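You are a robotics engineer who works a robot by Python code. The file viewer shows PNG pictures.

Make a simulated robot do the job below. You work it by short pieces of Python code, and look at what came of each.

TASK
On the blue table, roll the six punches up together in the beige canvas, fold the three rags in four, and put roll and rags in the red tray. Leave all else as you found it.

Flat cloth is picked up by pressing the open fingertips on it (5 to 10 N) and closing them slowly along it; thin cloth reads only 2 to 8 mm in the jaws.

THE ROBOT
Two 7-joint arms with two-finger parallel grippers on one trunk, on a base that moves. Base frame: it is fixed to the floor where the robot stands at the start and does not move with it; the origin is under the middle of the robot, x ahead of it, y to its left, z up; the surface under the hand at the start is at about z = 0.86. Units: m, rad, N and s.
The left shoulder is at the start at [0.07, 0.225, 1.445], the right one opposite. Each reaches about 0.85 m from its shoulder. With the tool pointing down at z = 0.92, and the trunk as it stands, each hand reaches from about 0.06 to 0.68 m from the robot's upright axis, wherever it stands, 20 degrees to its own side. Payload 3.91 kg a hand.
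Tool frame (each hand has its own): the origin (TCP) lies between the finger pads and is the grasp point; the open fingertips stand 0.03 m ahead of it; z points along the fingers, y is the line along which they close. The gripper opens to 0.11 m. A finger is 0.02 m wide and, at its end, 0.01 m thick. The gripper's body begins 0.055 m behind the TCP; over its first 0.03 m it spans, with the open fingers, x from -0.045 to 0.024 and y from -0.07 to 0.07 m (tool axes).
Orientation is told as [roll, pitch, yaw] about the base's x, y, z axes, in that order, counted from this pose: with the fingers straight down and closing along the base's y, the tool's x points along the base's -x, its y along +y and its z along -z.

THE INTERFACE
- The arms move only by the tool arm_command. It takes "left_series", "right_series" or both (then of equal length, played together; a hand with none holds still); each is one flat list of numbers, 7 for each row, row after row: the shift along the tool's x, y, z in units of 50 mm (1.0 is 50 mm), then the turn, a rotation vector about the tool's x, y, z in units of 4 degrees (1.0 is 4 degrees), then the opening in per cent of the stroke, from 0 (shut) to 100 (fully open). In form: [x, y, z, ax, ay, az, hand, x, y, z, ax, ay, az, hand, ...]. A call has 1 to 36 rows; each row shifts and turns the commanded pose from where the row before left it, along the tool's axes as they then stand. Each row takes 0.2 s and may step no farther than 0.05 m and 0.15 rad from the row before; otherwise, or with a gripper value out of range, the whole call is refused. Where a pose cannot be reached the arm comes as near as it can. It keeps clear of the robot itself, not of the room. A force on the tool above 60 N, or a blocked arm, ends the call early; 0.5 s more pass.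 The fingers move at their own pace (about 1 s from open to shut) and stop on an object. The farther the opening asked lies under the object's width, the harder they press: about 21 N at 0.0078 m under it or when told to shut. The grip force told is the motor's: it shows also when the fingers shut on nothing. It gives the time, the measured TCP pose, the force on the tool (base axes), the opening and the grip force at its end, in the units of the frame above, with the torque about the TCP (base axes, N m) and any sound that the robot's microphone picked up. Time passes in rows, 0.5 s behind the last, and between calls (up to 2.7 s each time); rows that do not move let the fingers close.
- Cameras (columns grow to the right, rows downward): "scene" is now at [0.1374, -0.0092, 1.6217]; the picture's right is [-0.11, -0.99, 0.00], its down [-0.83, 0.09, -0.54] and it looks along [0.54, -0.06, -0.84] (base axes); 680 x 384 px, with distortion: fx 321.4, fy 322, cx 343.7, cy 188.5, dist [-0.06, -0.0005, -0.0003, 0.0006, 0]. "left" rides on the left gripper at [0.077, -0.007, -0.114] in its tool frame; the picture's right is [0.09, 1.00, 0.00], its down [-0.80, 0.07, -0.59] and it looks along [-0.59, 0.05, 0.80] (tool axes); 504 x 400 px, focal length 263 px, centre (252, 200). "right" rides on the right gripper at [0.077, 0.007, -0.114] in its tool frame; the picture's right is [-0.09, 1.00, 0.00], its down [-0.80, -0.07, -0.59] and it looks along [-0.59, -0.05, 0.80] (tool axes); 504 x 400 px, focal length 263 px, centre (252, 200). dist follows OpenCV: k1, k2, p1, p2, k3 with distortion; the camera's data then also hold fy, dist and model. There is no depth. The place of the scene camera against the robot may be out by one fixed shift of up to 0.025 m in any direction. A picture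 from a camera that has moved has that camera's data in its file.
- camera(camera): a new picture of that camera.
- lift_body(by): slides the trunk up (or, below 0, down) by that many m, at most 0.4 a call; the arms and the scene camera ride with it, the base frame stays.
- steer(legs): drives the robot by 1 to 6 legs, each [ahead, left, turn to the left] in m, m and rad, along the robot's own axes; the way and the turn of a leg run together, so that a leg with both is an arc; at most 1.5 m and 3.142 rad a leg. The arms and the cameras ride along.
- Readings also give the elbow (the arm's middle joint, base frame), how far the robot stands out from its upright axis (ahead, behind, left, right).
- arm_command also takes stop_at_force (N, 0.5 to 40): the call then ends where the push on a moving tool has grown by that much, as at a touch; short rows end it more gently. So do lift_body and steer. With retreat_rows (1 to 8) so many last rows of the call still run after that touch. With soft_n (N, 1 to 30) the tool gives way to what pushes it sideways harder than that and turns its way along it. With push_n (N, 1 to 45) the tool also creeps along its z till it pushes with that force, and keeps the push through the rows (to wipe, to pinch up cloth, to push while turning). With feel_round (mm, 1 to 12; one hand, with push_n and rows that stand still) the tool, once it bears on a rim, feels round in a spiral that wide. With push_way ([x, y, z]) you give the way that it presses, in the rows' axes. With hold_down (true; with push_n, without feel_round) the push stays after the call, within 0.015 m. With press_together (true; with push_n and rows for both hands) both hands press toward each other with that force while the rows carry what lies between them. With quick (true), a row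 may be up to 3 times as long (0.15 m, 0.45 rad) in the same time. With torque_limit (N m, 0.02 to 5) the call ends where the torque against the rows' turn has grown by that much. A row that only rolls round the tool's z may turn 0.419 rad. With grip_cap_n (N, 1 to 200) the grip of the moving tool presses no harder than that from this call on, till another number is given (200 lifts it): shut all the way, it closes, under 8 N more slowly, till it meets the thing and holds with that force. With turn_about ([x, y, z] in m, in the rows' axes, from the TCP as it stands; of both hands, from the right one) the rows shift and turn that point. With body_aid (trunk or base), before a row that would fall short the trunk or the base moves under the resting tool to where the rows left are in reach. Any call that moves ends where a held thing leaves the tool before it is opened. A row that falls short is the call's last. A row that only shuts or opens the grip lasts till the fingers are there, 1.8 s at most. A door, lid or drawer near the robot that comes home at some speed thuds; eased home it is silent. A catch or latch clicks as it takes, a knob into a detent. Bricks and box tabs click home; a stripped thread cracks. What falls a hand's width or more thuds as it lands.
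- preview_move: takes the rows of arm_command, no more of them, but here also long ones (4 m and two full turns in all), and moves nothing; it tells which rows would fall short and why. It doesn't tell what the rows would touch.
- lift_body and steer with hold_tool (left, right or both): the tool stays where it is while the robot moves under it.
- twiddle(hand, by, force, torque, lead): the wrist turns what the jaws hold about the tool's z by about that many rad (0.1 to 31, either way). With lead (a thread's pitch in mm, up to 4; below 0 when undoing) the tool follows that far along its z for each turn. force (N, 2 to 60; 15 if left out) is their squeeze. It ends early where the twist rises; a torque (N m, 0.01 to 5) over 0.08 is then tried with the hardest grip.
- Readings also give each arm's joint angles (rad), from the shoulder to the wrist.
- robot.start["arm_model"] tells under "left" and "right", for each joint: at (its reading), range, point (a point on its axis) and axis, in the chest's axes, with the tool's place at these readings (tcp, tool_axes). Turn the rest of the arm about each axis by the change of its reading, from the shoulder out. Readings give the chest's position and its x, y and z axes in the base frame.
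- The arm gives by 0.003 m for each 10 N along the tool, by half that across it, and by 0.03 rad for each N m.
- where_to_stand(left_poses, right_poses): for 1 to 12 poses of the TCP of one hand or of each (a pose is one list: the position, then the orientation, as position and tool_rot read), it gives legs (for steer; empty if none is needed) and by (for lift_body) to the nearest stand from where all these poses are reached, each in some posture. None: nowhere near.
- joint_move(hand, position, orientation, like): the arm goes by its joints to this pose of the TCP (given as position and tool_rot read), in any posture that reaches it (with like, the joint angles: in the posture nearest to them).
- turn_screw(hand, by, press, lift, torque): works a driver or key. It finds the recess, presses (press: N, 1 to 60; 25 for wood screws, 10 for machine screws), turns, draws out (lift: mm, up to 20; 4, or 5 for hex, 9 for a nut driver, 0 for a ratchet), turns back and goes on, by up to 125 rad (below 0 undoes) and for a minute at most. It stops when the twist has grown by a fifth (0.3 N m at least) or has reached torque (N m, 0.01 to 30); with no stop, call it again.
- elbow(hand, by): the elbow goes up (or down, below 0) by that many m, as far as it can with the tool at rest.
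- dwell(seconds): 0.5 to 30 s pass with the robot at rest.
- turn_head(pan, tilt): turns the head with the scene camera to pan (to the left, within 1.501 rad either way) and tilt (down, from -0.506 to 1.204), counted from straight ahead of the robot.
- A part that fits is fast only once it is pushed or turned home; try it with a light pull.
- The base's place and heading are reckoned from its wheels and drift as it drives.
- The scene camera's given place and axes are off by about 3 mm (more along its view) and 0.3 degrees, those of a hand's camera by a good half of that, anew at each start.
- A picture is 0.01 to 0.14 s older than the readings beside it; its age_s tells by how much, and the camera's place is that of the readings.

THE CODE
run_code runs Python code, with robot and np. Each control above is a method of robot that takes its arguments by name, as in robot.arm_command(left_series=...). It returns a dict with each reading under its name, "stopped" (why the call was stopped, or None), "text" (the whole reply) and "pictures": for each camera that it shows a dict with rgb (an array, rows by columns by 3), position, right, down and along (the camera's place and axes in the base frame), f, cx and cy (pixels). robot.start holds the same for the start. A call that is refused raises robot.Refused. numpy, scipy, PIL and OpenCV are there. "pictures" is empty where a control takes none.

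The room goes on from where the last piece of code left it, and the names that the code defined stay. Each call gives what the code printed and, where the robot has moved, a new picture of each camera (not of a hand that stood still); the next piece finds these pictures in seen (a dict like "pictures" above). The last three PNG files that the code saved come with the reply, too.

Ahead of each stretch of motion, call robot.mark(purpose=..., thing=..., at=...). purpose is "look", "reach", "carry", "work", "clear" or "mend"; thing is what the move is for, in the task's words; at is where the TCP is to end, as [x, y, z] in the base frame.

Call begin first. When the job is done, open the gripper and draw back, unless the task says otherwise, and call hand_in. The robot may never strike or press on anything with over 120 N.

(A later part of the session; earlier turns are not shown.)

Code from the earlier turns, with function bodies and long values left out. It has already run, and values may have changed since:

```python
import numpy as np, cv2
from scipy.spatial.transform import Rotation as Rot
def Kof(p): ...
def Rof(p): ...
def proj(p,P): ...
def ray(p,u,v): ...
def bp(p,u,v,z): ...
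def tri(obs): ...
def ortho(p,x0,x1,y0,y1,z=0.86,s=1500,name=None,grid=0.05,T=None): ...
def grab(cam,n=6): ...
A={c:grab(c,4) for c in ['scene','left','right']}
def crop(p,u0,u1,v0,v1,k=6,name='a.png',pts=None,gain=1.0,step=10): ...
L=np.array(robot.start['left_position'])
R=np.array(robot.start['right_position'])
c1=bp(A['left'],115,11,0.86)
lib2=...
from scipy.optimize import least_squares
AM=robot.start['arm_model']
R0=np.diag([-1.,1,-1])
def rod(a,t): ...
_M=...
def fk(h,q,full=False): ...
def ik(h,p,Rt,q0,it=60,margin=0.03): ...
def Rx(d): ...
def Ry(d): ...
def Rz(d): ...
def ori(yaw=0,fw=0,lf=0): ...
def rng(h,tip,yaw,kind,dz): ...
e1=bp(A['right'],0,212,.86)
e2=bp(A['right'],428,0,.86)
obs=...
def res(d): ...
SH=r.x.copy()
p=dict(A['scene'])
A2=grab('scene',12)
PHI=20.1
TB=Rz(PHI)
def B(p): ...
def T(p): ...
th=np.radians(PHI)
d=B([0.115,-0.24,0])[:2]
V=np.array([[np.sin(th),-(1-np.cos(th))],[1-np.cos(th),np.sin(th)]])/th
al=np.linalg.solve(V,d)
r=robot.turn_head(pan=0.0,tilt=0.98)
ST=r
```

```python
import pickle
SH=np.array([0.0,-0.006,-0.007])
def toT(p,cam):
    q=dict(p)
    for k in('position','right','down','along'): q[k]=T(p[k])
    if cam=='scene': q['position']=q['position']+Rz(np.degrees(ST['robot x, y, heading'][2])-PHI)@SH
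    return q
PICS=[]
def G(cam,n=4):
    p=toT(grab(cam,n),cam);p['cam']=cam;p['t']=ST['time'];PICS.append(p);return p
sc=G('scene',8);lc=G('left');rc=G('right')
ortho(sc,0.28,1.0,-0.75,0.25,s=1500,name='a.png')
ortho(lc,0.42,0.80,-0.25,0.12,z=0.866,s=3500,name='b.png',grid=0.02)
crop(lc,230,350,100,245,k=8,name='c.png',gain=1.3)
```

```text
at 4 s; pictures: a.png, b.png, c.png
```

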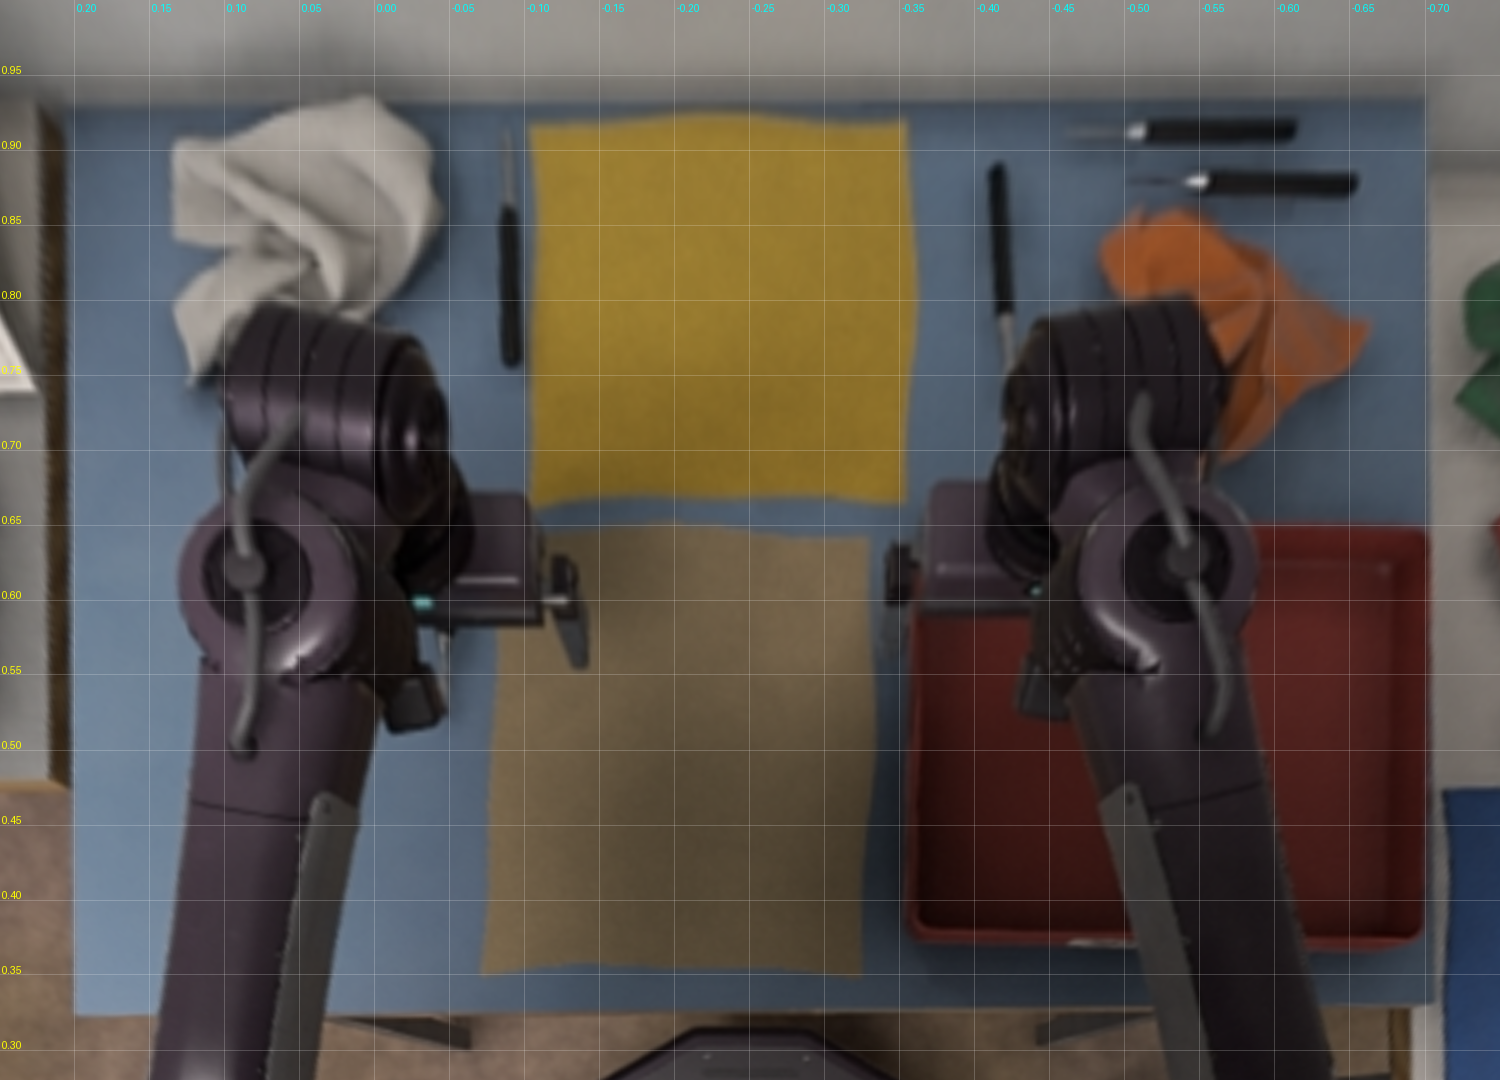

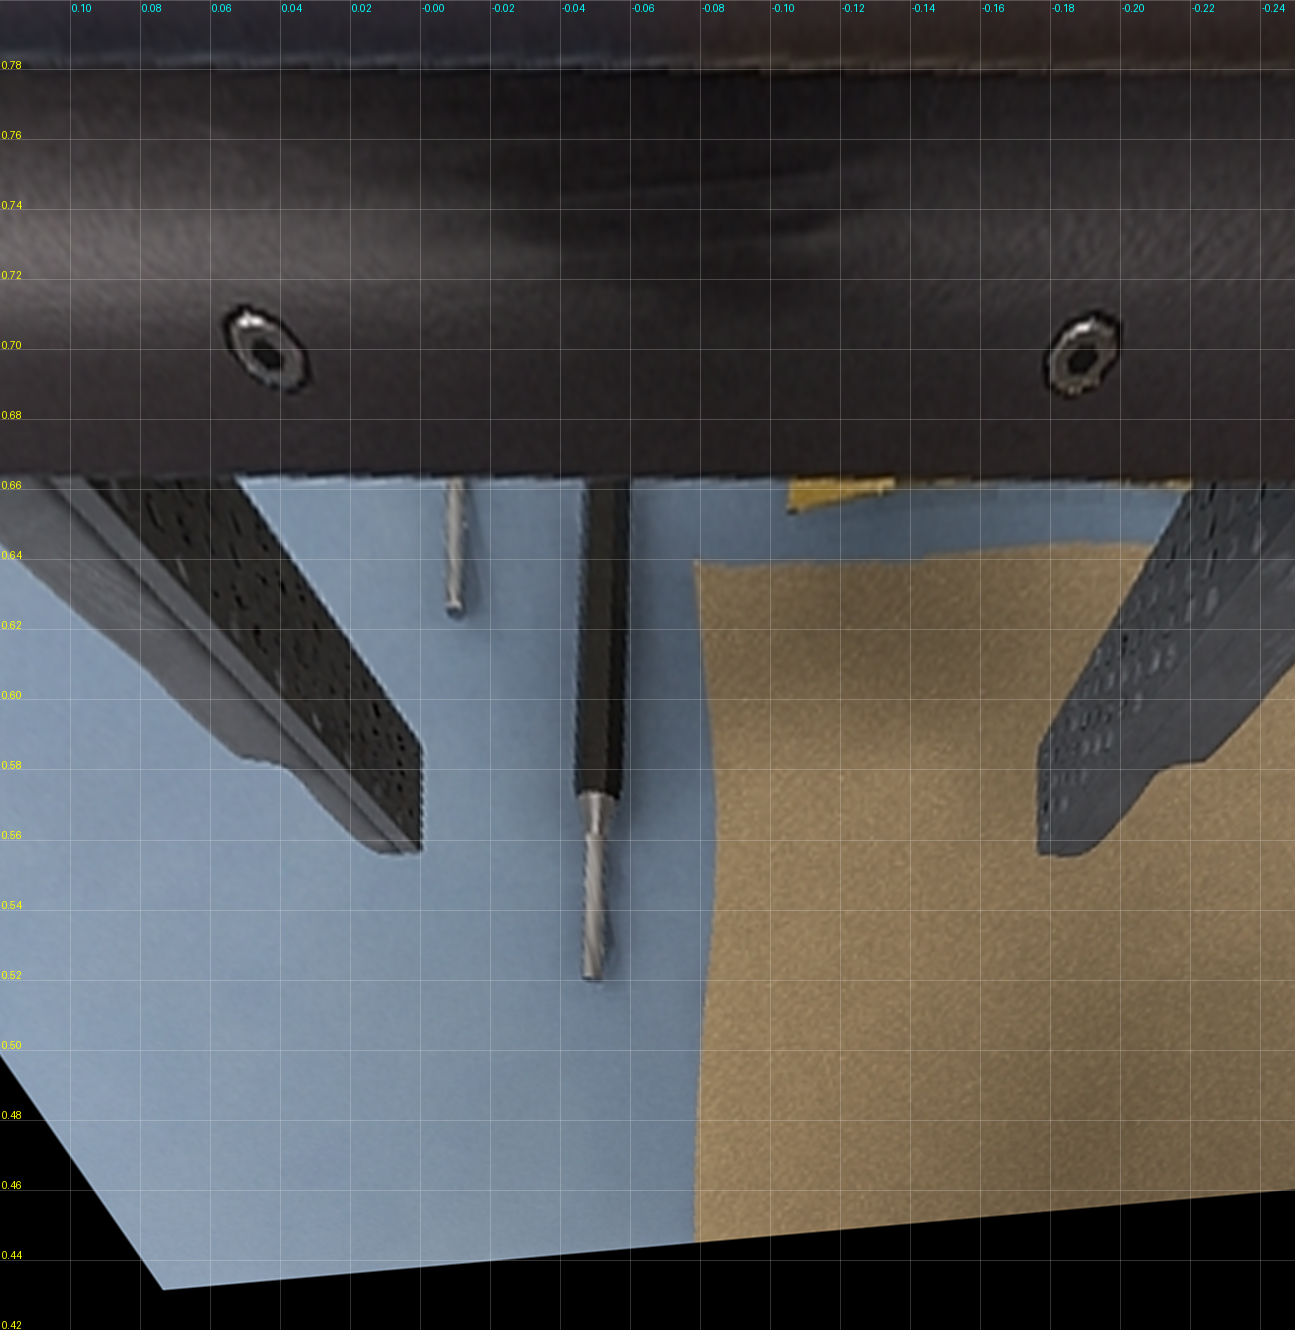

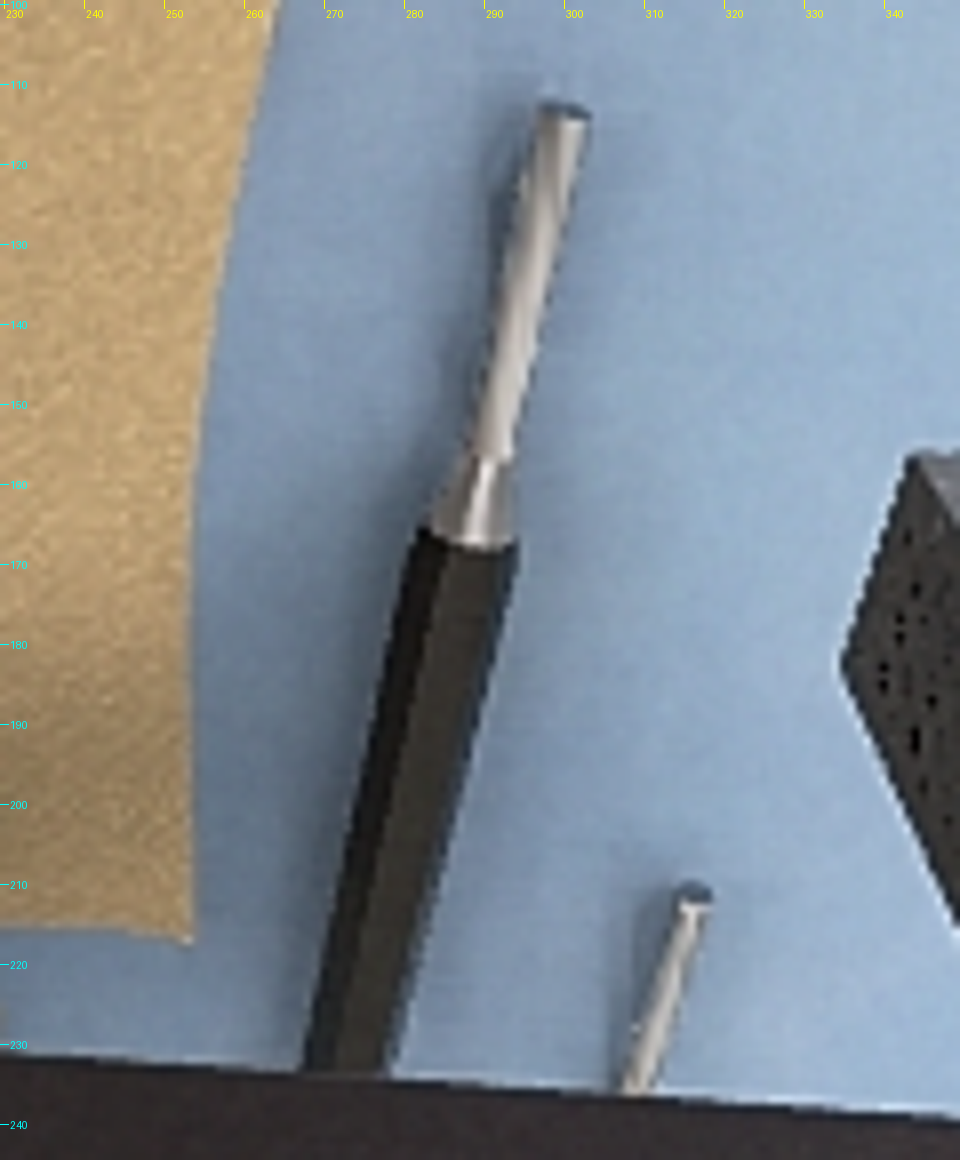

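```python
lib3=r'''
from scipy.interpolate import PchipInterpolator, CubicHermiteSpline
def pose(h,st=None):
    st=st or ST
    return T(st[h+'_position']), TB.T@Rot.from_euler('xyz',st[h+'_tool_rot']).as_matrix()@R0
def tip(h,st=None):
    p,R=pose(h,st);return p+0.03*R[:,2]
OPEN={'left':0.11,'right':0.11}
def herm(t,Y,ease=(0.3,0.0)):
    t=np.array(t,float);Y=np.array(Y,float)
    d=PchipInterpolator(t,Y).derivative()(t) if len(t)>2 else np.zeros_like(Y)
    d[0]=ease[0]*(Y[1]-Y[0])/(t[1]-t[0]);d[-1]=ease[1]*(Y[-1]-Y[-2])/(t[-1]-t[-2])
    return CubicHermiteSpline(t,Y,d)
def plan(h,wps,start=None,ease=(0.6,0.4),ref=0.03):
    """wps: (tip position, R, opening or None, rows); returns list of (tcp,R,open)"""
    p0,Rs=start or pose(h)
    t=[0];P=[p0+ref*Rs[:,2]];RR=[Rs];O=[OPEN[h]]
    for p,R,o,n in wps:
        t.append(t[-1]+n);P.append(P[-1] if p is None else np.array(p,float));RR.append(RR[-1] if R is None else R);O.append(O[-1] if o is None else o)
    k=np.arange(1,t[-1]+1)
    Ps=herm(t,P,ease)(k)
    ang=[0]+list(np.cumsum([Rot.from_matrix(RR[i].T@RR[i+1]).magnitude()+1e-9 for i in range(len(RR)-1)]))
    a=herm(t,ang,(0.9,0.7))(k);out=[]
    for kk,p,aa in zip(k,Ps,a):
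        i=min(np.searchsorted(t,kk)-1,len(t)-2);f=np.clip((aa-ang[i])/(ang[i+1]-ang[i]),0,1)
        R=RR[i]@Rot.from_rotvec(f*Rot.from_matrix(RR[i].T@RR[i+1]).as_rotvec()).as_matrix()
        o=O[i]+(O[i+1]-O[i])*(kk-t[i])/(t[i+1]-t[i])
        out.append((p-ref*R[:,2],R,o))
    return out
def rows(h,seq,start=None):
    p,R=start or pose(h);out=[]
    for q,Q,o in seq:
        d=R.T@(q-p);w=Rot.from_matrix(R.T@Q).as_rotvec()
        if np.linalg.norm(d)<2e-6:d=d*0
        if np.linalg.norm(w)<2e-6:w=w*0
        out.append([*(d/0.05),*(np.degrees(w)/4),float(np.clip(o/0.11*100,0,100))]);p,R=q,Q
    return np.array(out)
def show(st=None):
    st=st or ST
    for h in('left','right'):
        p,R=pose(h,st)
        print(h,'tip',tip(h,st).round(4),'z',R[:,2].round(3),'x',R[:,0].round(3),'open',st[h+'_opening'],'gf',st[h+'_finger_force'],'F',T(st[h+'_force']).round(1),'q',np.round(st[h+'_joint angles'],2))
    print('t',st['time'],'stopped',st['stopped'],'chest',T(st['chest position']).round(3),{k:v for k,v in st.items() if k not in KN and k!='pictures'})
KN=set(robot.start.keys())
def mk(L=None,R=None):
    S={h:rows(h,s) for h,s in(('left',L),('right',R)) if s is not None}
    n=max(len(v) for v in S.values())
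    for h,v in S.items():
        if len(v)<n: S[h]=np.vstack([v,np.tile([0,0,0,0,0,0,v[-1,6]],(n-len(v),1))])
    return S,n
def chk(L=None,R=None):
    S,n=mk(L,R)
    for h,v in S.items(): print(h,n,'rows; max step %.3f m %.3f rad'%(np.linalg.norm(v[:,:3],axis=1).max()*.05,np.radians(np.linalg.norm(v[:,3:6],axis=1).max()*4)))
    r=robot.preview_move(**{h+'_series':[float(x) for x in v.ravel()] for h,v in S.items()})
    print(r['text']);return r
def go(L=None,R=None,quiet=False,**kw):
    global ST
    S,n=mk(L,R)
    r=robot.arm_command(**{h+'_series':[float(x) for x in v.ravel()] for h,v in S.items()},**kw)
    for h,v in S.items(): OPEN[h]=v[-1,6]*0.11/100
    ST=r
    if not quiet: show()
    return r
def mark(purpose,thing,at): robot.mark(purpose=purpose,thing=thing,at=[round(float(x),3) for x in B(at)])
def hold(h,o,n=1):
    p,R=pose(h);o0=OPEN[h]
    return [(p,R,o0+(o-o0)*(i+1)/n) for i in range(n)]
def chest(st=None):
    st=st or ST
    return T(st['chest position']),TB.T@np.array(st['chest axes']).T
def reach(h,tp,Rt,dz=0,db=(0,0),q0=None):
    c,C=chest();c=c+[db[0],db[1],dz]
    p=C.T@(np.array(tp)-0.03*Rt[:,2]-c);best=None
    rs=np.random.RandomState(0)
    for k in range(6):
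        q=np.array(ST[h+'_joint angles'] if q0 is None else q0)+(rs.randn(7)*0.4 if k else 0)
        q,e=ik(h,p,C.T@Rt,q,it=80)
        if best is None or e<best[1]:best=(q,e)
        if e<1e-3:break
    return best
'''
open('lib3.py','w').write(lib3);exec(lib3)
show()
s0=dict(A2)
for k in('position','right','down','along'): s0[k]=T(s0[k])
s0['position']=s0['position']+T(SH)
crop(A2,275,330,0,30,k=14,name='a.png',step=5);crop(sc,355,415,20,70,k=14,name='b.png',step=5)
for dz in(0,-0.1,-0.15,-0.2,-0.25):
    print(dz)
    for nm,h,tp,yaw in[('P1','left',(.617,-.052),0),('P2','left',(.72,-.009),0),('P3','left',(.807,-.09),0),('P4','right',(.83,-.419),0),('P5','right',(.905,-.558),90),('P6','right',(.87,-.6),90),('heapL','left',(.522,-.22),-90),('heapR','right',(.522,-.22),90)]:
        print('  ',nm,[(fw,round(reach(h,[*tp,.863],ori(yaw,fw),dz)[1]*1000)) for fw in(0,15,30,40)])
```

```text
left tip [ 0.5268 -0.0895  0.9463] z [ 0.  0. -1.] x [-1. -0.  0.] open 0.11 gf 0.2 F [ 0.5 -0.6 -1.9] q [-0.1   0.01 -0.17  1.8  -0.07 -1.69  0.24]
right tip [ 0.5326 -0.3896  0.9451] z [-0.004 -0.    -1.   ] x [-1.    -0.002  0.004] open 0.11 gf 0.1 F [ 0.2 -0.3  0.1] q [-0.07  0.03 -0.25  1.76  0.07 -1.69  0.19]
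t 3.6 stopped None chest [ 0.116 -0.248  1.445] {}
0
   P1 [(0, 0), (15, 0), (30, 0), (40, 0)]
   P2 [(0, 0), (15, 0), (30, 0), (40, 0)]
   P3 [(0, 57), (15, 19), (30, 0), (40, 0)]
   P4 [(0, 73), (15, 35), (30, 6), (40, 0)]
   P5 [(0, 134), (15, 96), (30, 68), (40, 57)]
   P6 [(0, 112), (15, 74), (30, 46), (40, 35)]
   heapL [(0, 0), (15, 0), (30, 0), (40, 0)]
   heapR [(0, 0), (15, 0), (30, 0), (40, 0)]
-0.1
   P1 [(0, 0), (15, 0), (30, 0), (40, 0)]
   P2 [(0, 0), (15, 0), (30, 0), (40, 0)]
   P3 [(0, 18), (15, 0), (30, 0), (40, 0)]
   P4 [(0, 34), (15, 0), (30, 0), (40, 0)]
   P5 [(0, 97), (15, 56), (30, 21), (40, 4)]
   P6 [(0, 74), (15, 33), (30, 0), (40, 0)]
   heapL [(0, 0), (15, 0), (30, 0), (40, 0)]
   heapR [(0, 0), (15, 0), (30, 0), (40, 0)]
-0.15
   P1 [(0, 0), (15, 0), (30, 0), (40, 0)]
   P2 [(0, 0), (15, 0), (30, 0), (40, 0)]
   P3 [(0, 2), (15, 0), (30, 0), (40, 0)]
   P4 [(0, 19), (15, 0), (30, 0), (40, 0)]
   P5 [(0, 83), (15, 40), (30, 2), (40, 0)]
   P6 [(0, 60), (15, 17), (30, 0), (40, 0)]
   heapL [(0, 0), (15, 0), (30, 0), (40, 0)]
   heapR [(0, 0), (15, 0), (30, 0), (40, 0)]
-0.2
   P1 [(0, 0), (15, 0), (30, 0), (40, 0)]
   P2 [(0, 0), (15, 0), (30, 0), (40, 0)]
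   P3 [(0, 0), (15, 0), (30, 0), (40, 0)]
   P4 [(0, 7), (15, 0), (30, 0), (40, 0)]
   P5 [(0, 72), (15, 27), (30, 0), (40, 0)]
   P6 [(0, 49), (15, 3), (30, 0), (40, 0)]
   heapL [(0, 6), (15, 0), (30, 0), (40, 0)]
   heapR [(0, 2), (15, 0), (30, 0), (40, 0)]
-0.25
   P1 [(0, 30), (15, 0), (30, 0), (40, 0)]
   P2 [(0, 0), (15, 0), (30, 0), (40, 0)]
   P3 [(0, 0), (15, 0), (30, 0), (40, 0)]
   P4 [(0, 0), (15, 0), (30, 0), (40, 0)]
   P5 [(0, 64), (15, 18), (30, 0), (40, 0)]
   P6 [(0, 40), (15, 0), (30, 0), (40, 0)]
   heapL [(0, 37), (15, 0), (30, 0), (40, 0)]
   heapR [(0, 32), (15, 0), (30, 0), (40, 0)]
at 4 s; pictures: a.png, b.png
```

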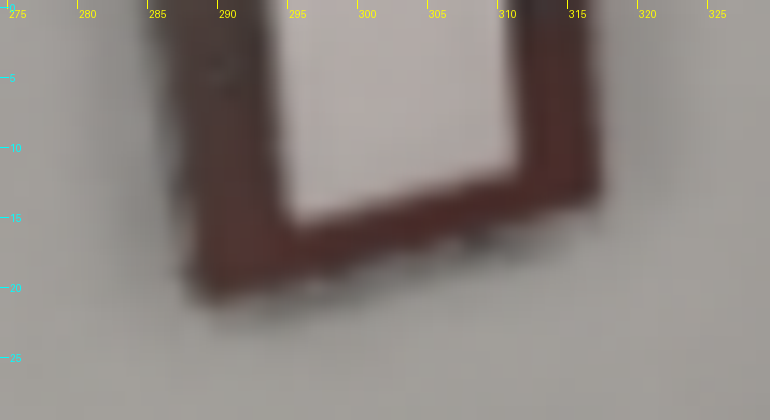

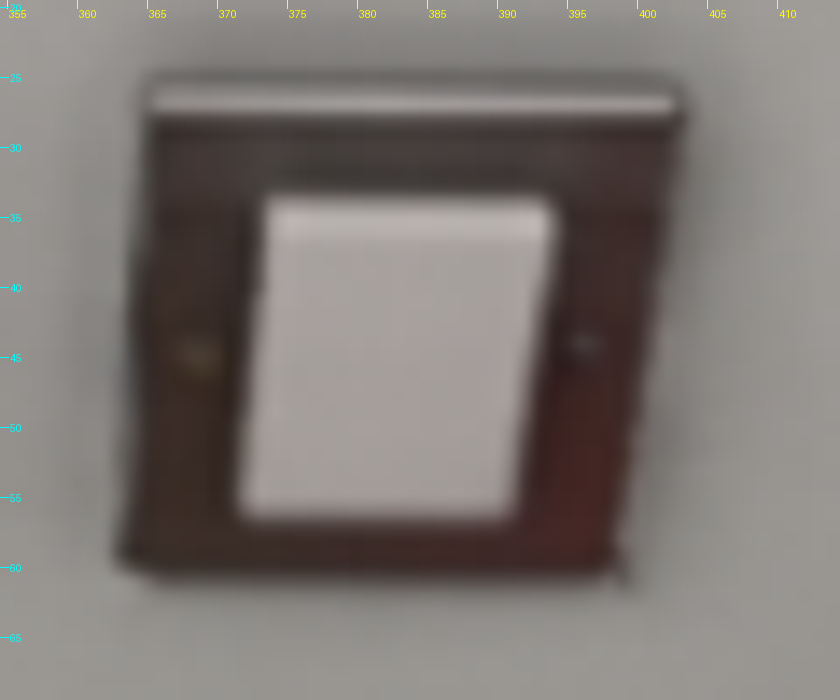

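```python
print(tri([(s0,295.3,15.6),(sc,371.6,56.5)]),tri([(s0,311.5,11.7),(sc,391,56.5)]))
Lp=plan('left',[((0.617,-0.052,0.895),ori(-1.8),0.036,6)])
chk(Lp)
mark('reach','punch',(0.617,-0.052,0.893))
go(Lp)
lc2=G('left')
ortho(lc2,0.50,0.72,-0.14,0.04,z=0.866,s=5000,name='b.png',grid=0.01)
```

```text
(array([ 0.92589127, -0.31757102,  1.16460714]), [array([-0.,  0.]), array([ 0., -0.])]) (array([ 0.92593785, -0.36355884,  1.16436821]), [array([-0.1, -0.2]), array([0.1, 0.2])])
left 6 rows; max step 0.023 m 0.006 rad
every row is in reach
left tip [ 0.6173 -0.0516  0.895 ] z [ 0.004 -0.002 -1.   ] x [-1.     0.03  -0.004] open 0.0355 gf 0.0 F [ 0.2  1.5 -0.7] q [ 0.18 -0.   -0.05  1.34 -0.11 -1.52  0.13]
right tip [ 0.5328 -0.3894  0.9452] z [-0.002 -0.    -1.   ] x [-1.    -0.002  0.002] open 0.11 gf 0.1 F [0. 0. 0.] q [-0.07  0.03 -0.25  1.77  0.07 -1.69  0.19]
t 5.2 stopped None chest [ 0.117 -0.248  1.445] {"left joints allow a turn about the tool's z of": [5.585, -2.269]}
at 5 s; pictures: scene, left, b.png
```

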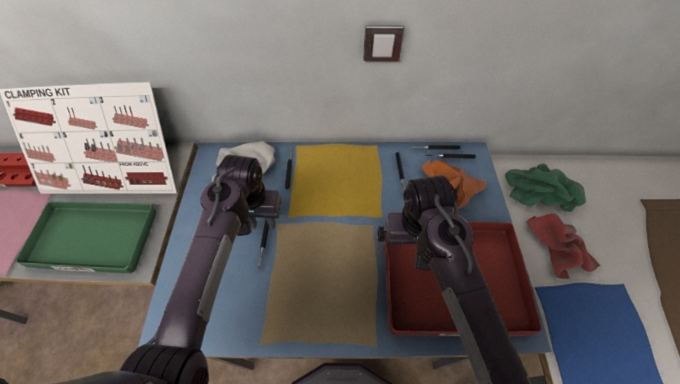

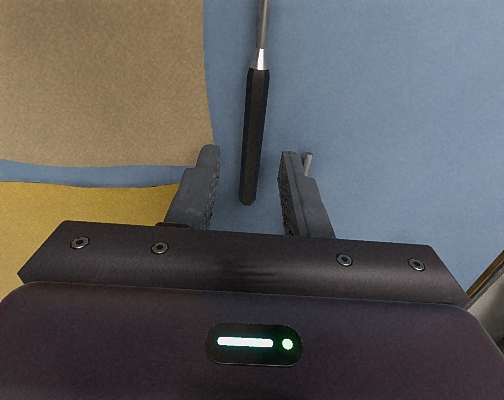

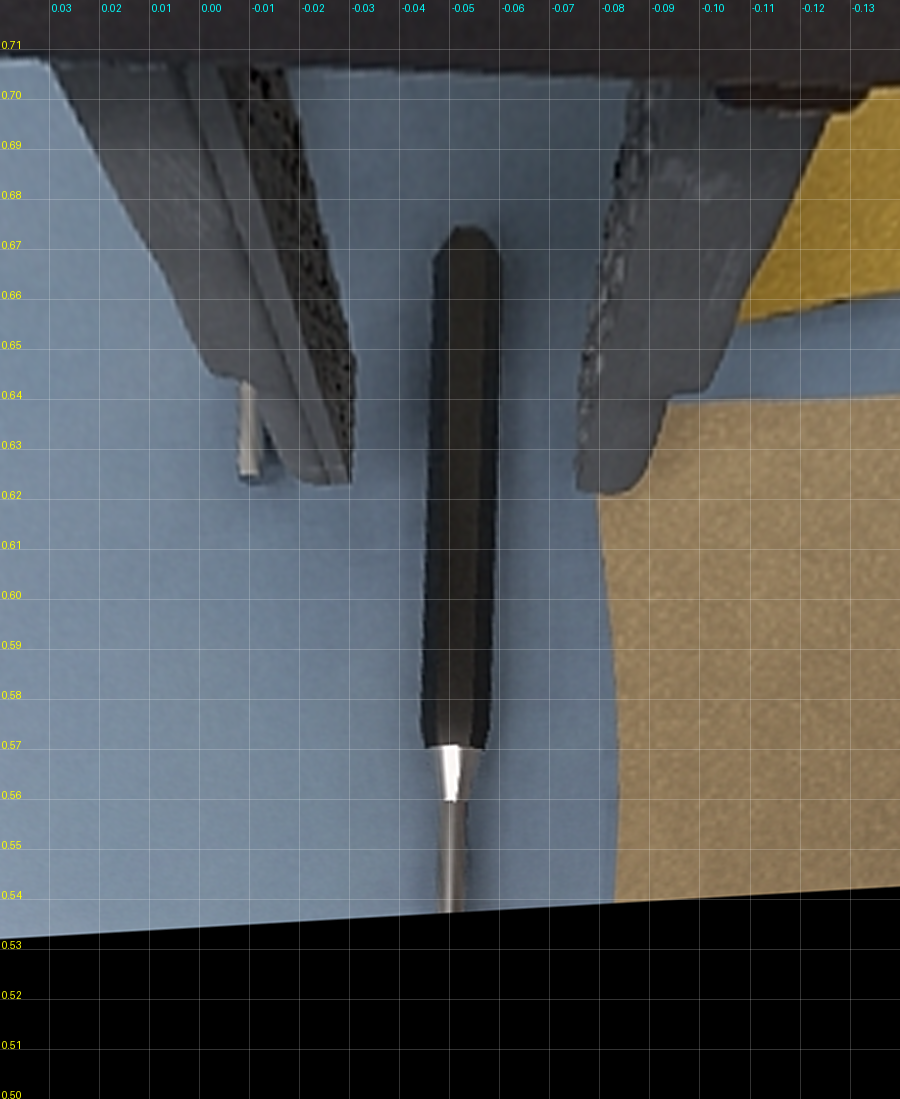

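```python
Lp=plan('left',[((0.619,-0.052,0.868),ori(-1.8),0.028,3),((0.619,-0.052,0.856),None,0.028,5)],ease=(0.8,0.9))
mark('reach','punch',(0.619,-0.052,0.891))
r=go(Lp,stop_at_force=5)
print(r['text'])
```

```text
left tip [ 0.6191 -0.0524  0.8618] z [-0.002 -0.004 -1.   ] x [-1.     0.03   0.002] open 0.0285 gf 0.1 F [-0.6 -0.7 -1.7] q [ 0.21 -0.   -0.06  1.22 -0.1  -1.42  0.13]
right tip [ 0.5331 -0.3893  0.9452] z [-0.002 -0.    -1.   ] x [-1.    -0.002  0.002] open 0.11 gf 0.1 F [ 0.  -0.2  0.2] q [-0.07  0.03 -0.25  1.76  0.07 -1.69  0.19]
t 7.6 stopped stopped in row 7 (left hand): the force on the tool changed by as much as was asked; the commanded pose now lies on the row's line, as far along as the tool got chest [ 0.117 -0.248  1.445] {"left joints allow a turn about the tool's z of": [5.585, -1.571], 'stopped in row 7 (left hand)': "the force on the tool changed by as much as was asked; the commanded pose now lies on the row's line, as far along as the tool got"}
time: 7.6
left_position: [0.5994, 0.1637, 0.8918]
left_tool_rot: [-0.004, 0.002, 0.321]
left_force: [-0.3, -0.9, -1.7]
left_wrist_torque: [0.26, 0.06, 0.22]
left_opening: 0.0285
left_finger_force: 0.1
left_joint angles: [0.209, -0.002, -0.059, 1.216, -0.103, -1.422, 0.129]
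left_elbow: [0.256, 0.067, 1.156]
right_position: [0.6345, -0.1824, 0.9752]
right_tool_rot: [0.0, 0.002, 0.353]
right_force: [0.1, -0.2, 0.2]
right_wrist_torque: [0.15, 0.07, 0.09]
right_opening: 0.11
right_finger_force: 0.1
right_joint angles: [-0.072, 0.026, -0.253, 1.765, 0.066, -1.688, 0.188]
right_elbow: [0.333, -0.385, 1.144]
left joints allow a turn about the tool's z of: [5.585, -1.571]
trunk travel left (down, up): [-0.94, 0.0]
robot x, y, heading: [0.1902, -0.1952, 0.352]
stands out: [0.55, 0.26, 0.28, 0.28]
chest position: [0.1954, -0.1929, 1.4448]
chest axes: [[0.9384, 0.3457, -0.0033], [-0.3457, 0.9384, -0.0002], [0.003, 0.0013, 1.0]]
head pan, tilt: [0.002, 0.981]
stopped in row 7 (left hand): the force on the tool changed by as much as was asked; the commanded pose now lies on the row's line, as far along as the tool got
at 8 s; pictures: scene, left
```

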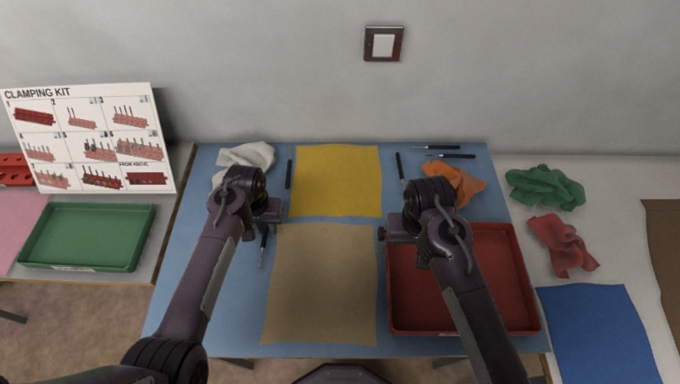

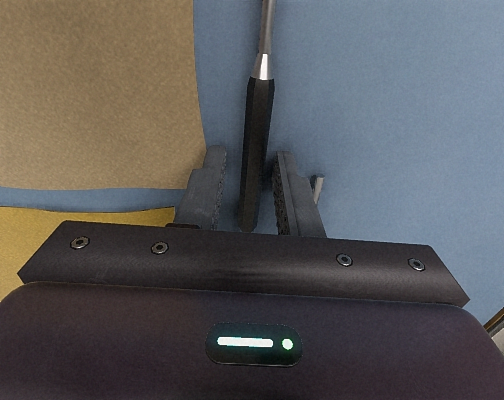

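```python
mark('reach','punch',pose('left')[0])
r=go(hold('left',0.0),grip_cap_n=12)
lc3=G('left');crop(lc3,170,340,30,240,k=5,name='b.png',gain=1.4)
```

```text
left tip [ 0.6181 -0.0524  0.8619] z [-0.004 -0.002 -1.   ] x [-1.     0.03   0.004] open 0.0133 gf 12.2 F [ 0.1 -0.4 -2.3] q [ 0.21  0.   -0.06  1.22 -0.1  -1.43  0.13]
right tip [ 0.5328 -0.3895  0.9452] z [-0.004 -0.    -1.   ] x [-1.    -0.002  0.004] open 0.11 gf 0.0 F [ 0.2 -0.3  0. ] q [-0.07  0.03 -0.25  1.76  0.07 -1.69  0.19]
t 9.7 stopped None chest [ 0.117 -0.248  1.445] {'left_mean force': [0.43, 0.13, -1.66], 'right_mean force': [0.21, -0.2, 0.09], "left joints allow a turn about the tool's z of": [5.585, -1.745]}
at 10 s; pictures: scene, left, b.png
```

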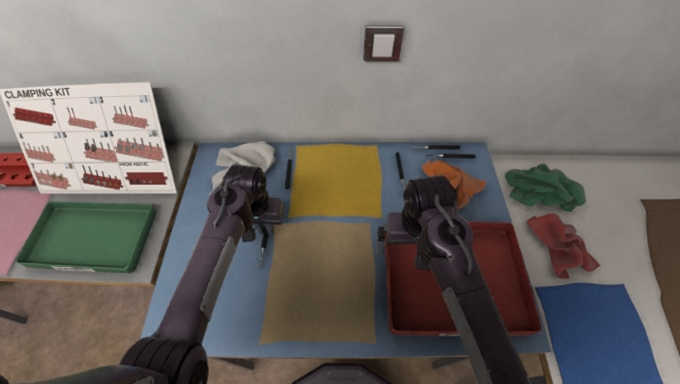

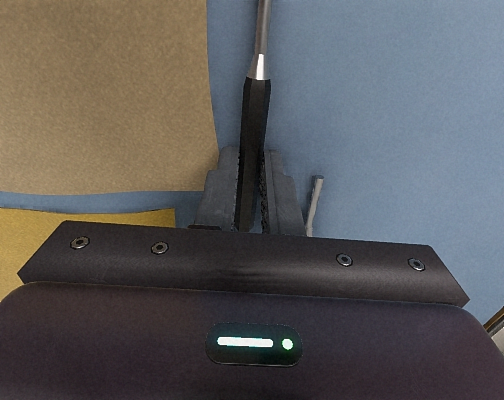

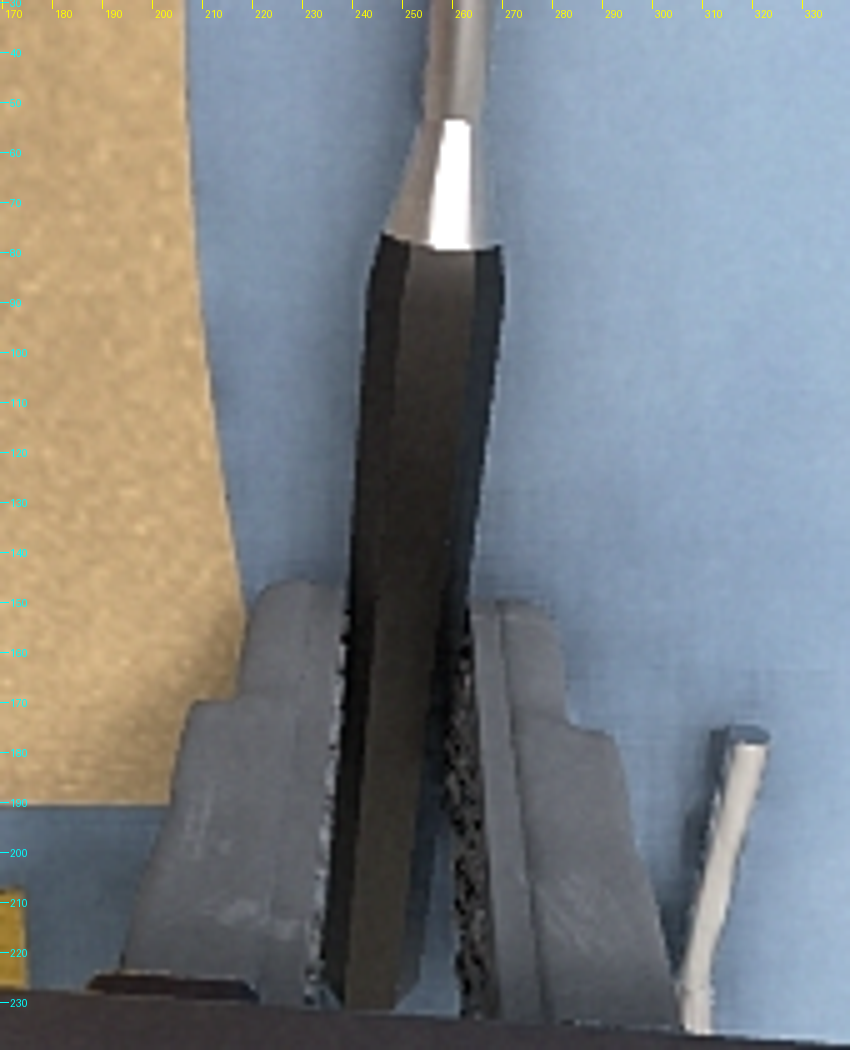

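```python
Lp=plan('left',[((0.612,-0.058,0.895),ori(-8),0,3),((0.56,-0.16,0.91),ori(-60),0,7),((0.5325,-0.217,0.885),ori(-90),0,5)])
Rp=plan('right',[((0.66,-0.42,0.955),ori(0,10),0.05,15)])
chk(Lp,Rp)
mark('carry','punch',(0.5325,-0.217,0.915))
go(Lp,Rp)
lc=G('left');sc=G('scene');rc=G('right')
ortho(sc,0.28,1.0,-0.75,0.25,s=1500,name='a.png')
ortho(lc,0.32,0.72,-0.36,0.0,z=0.861,s=3000,name='b.png',grid=0.02)
```

```text
left 15 rows; max step 0.021 m 0.155 rad
right 15 rows; max step 0.011 m 0.013 rad
every row is in reach
Traceback (most recent call last):
  File "code12", line 6, in <module>
    go(Lp,Rp)
    ~~^^^^^^^
Refused: row 7 steps farther than a row can; nothing moved
at 10 s; pictures: scene
```

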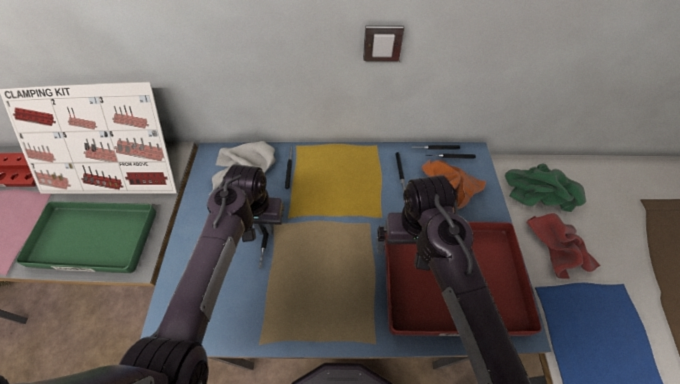

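```python
_plan=plan
def plan(h,wps,start=None,vmax=0.046,wmax=0.143,**kw):
    wps=[list(w) for w in wps]
    for it in range(40):
        seq=_plan(h,wps,start,**kw);v=rows(h,seq,start)
        x=np.maximum(np.linalg.norm(v[:,:3],axis=1)*.05/vmax,np.radians(np.linalg.norm(v[:,3:6],axis=1)*4)/wmax)
        if x.max()<=1: return seq
        i=np.searchsorted(np.cumsum([w[3] for w in wps]),x.argmax()+1);wps[i][3]+=1
    raise Exception('no plan')
Lp=plan('left',[((0.612,-0.058,0.895),ori(-10),0,3),((0.56,-0.16,0.91),ori(-58),0,7),((0.5325,-0.217,0.885),ori(-90),0,5)])
Rp=plan('right',[((0.66,-0.42,0.955),ori(0,10),0.05,len(Lp))])
chk(Lp,Rp)
mark('carry','punch',(0.5325,-0.217,0.915))
go(Lp,Rp)
lc=G('left');sc=G('scene');rc=G('right')
ortho(sc,0.28,1.0,-0.75,0.25,s=1500,name='a.png')
ortho(lc,0.32,0.72,-0.36,0.0,z=0.861,s=3000,name='b.png',grid=0.02)
```

```text
left 15 rows; max step 0.021 m 0.138 rad
right 15 rows; max step 0.011 m 0.013 rad
every row is in reach
left tip [ 0.5316 -0.2175  0.8847] z [-0.002  0.    -1.   ] x [0.002 1.    0.   ] open 0.0133 gf 12.4 F [-0.5  1.  -1.3] q [ 0.12 -0.   -0.44  1.4  -0.67 -1.49 -0.47]
right tip [ 0.6594 -0.4193  0.9555] z [ 0.175  0.002 -0.985] x [-0.985  0.004 -0.175] open 0.0501 gf 0.0 F [1.1 0.  1. ] q [ 0.19 -0.   -0.14  1.49  0.03 -1.5   0.12]
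t 13.7 stopped None chest [ 0.118 -0.249  1.445] {"left joints allow a turn about the tool's z of": [4.538, -2.967], "right joints allow a turn about the tool's z of": [2.094, -5.76]}
at 14 s; pictures: scene, right, left, a.png, b.png
```

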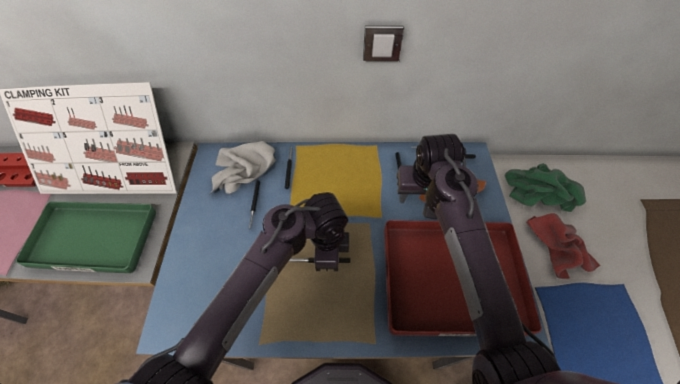

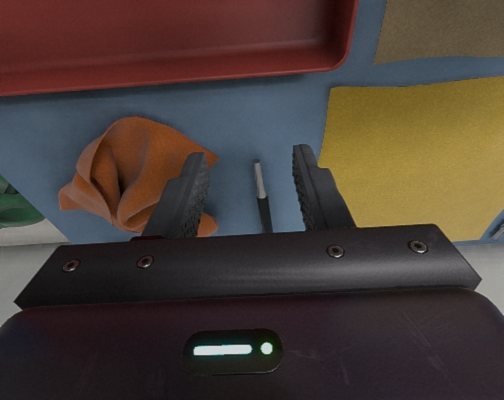

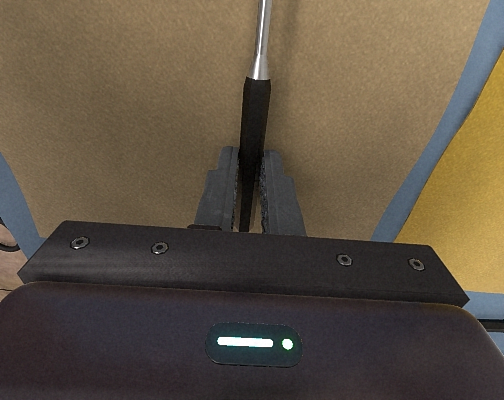

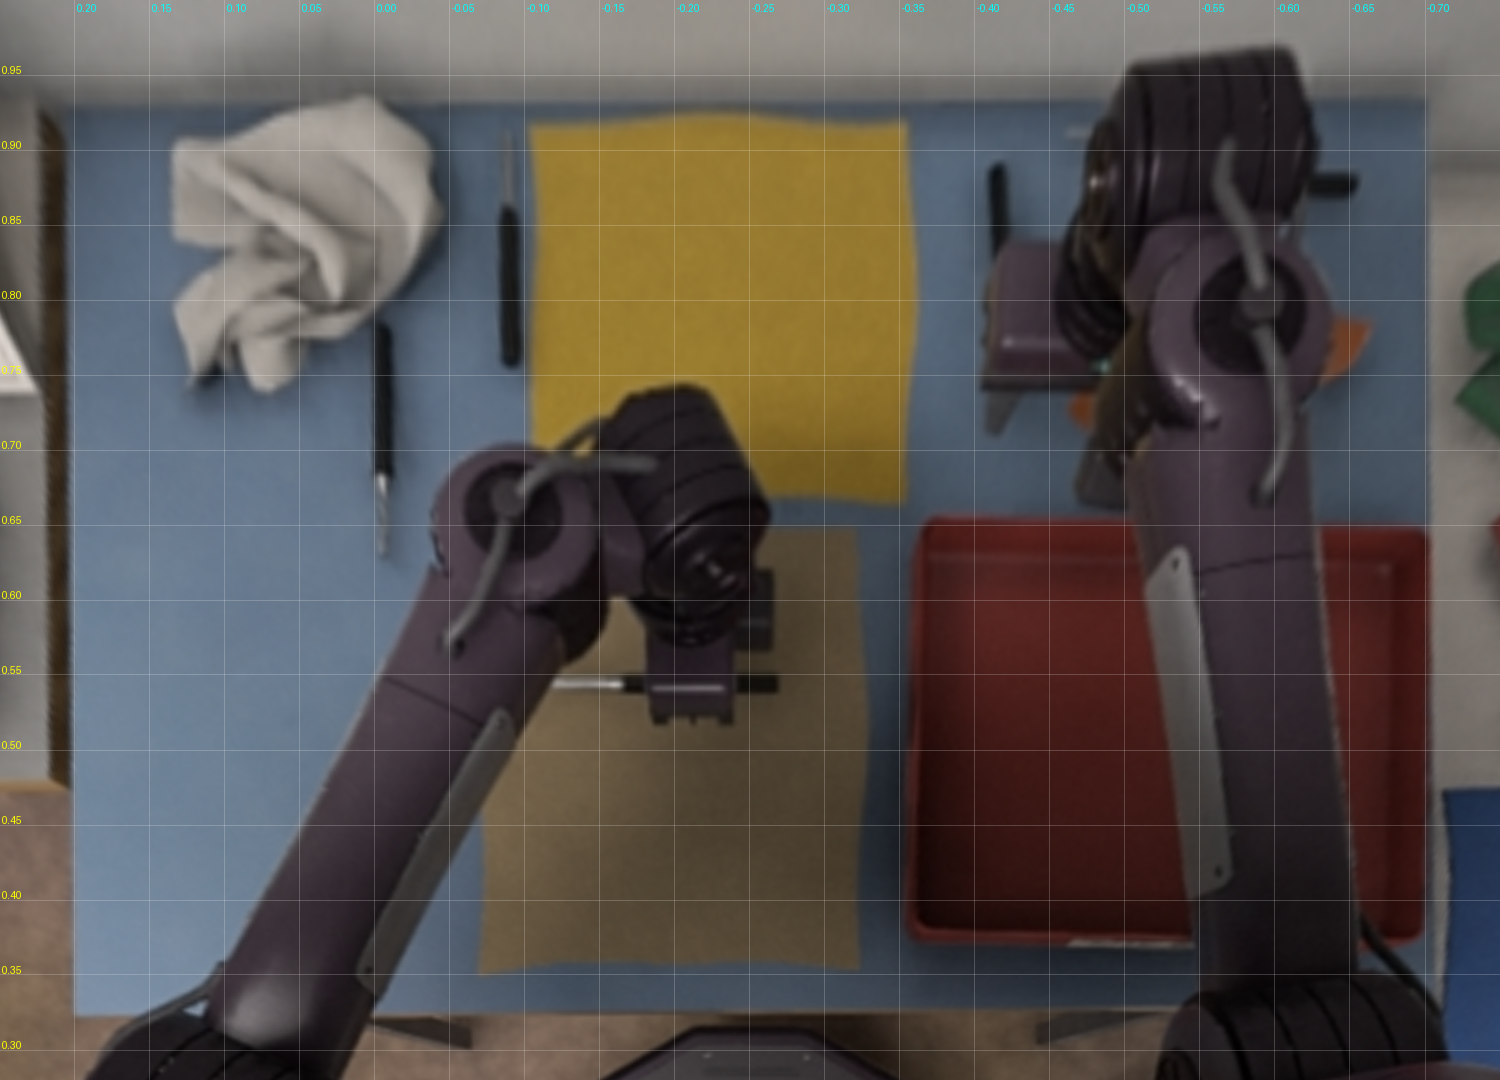

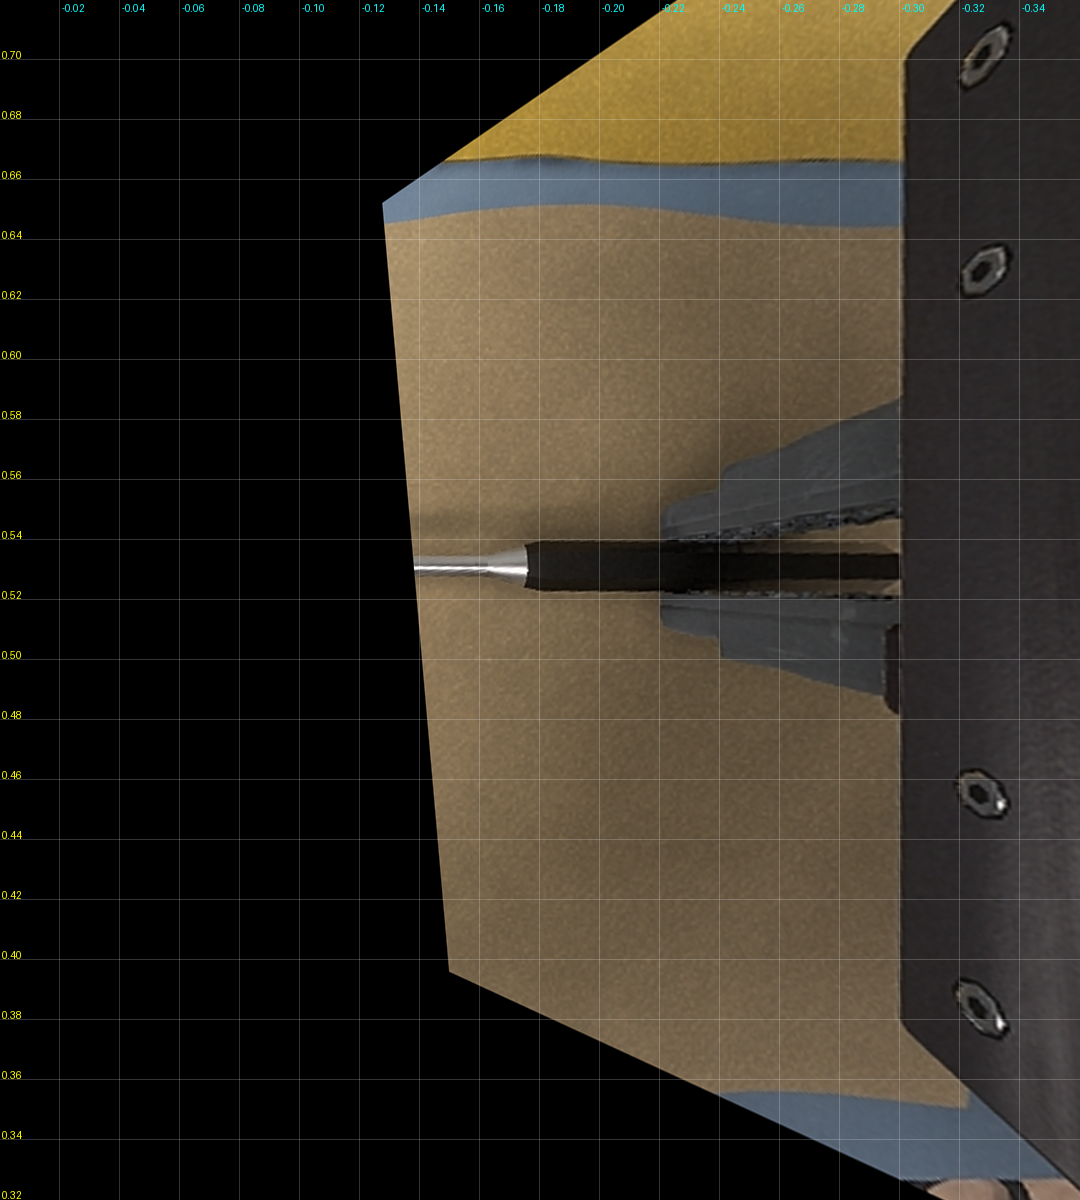

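```python
Lp=plan('left',[((0.535,-0.218,0.869),None,0,2),((0.535,-0.218,0.858),None,0,5)],ease=(0.8,0.9))
mark('carry','punch',(0.535,-0.218,0.894))
r=go(Lp,stop_at_force=5)
ortho(rc,0.62,0.95,-0.72,-0.32,z=0.866,s=3500,name='a.png',grid=0.02)
crop(rc,40,240,100,250,k=7,name='b.png',gain=1.8)
```

```text
left tip [ 0.5359 -0.2183  0.8624] z [-0.003  0.    -1.   ] x [0.002 1.    0.   ] open 0.0133 gf 12.0 F [-0.8  0.2 -0.6] q [ 0.16  0.02 -0.49  1.31 -0.63 -1.41 -0.47]
right tip [ 0.6595 -0.4194  0.9555] z [ 0.175  0.002 -0.985] x [-0.985  0.004 -0.175] open 0.0501 gf 0.1 F [ 1.1 -0.6  1.2] q [ 0.19 -0.   -0.14  1.49  0.03 -1.5   0.12]
t 16.0 stopped stopped in row 7 (left hand): the force on the tool changed by as much as was asked; the commanded pose now lies on the row's line, as far along as the tool got chest [ 0.118 -0.249  1.445] {"left joints allow a turn about the tool's z of": [4.363, -2.443], 'stopped in row 7 (left hand)': "the force on the tool changed by as much as was asked; the commanded pose now lies on the row's line, as far along as the tool got"}
at 16 s; pictures: scene, left, a.png, b.png
```

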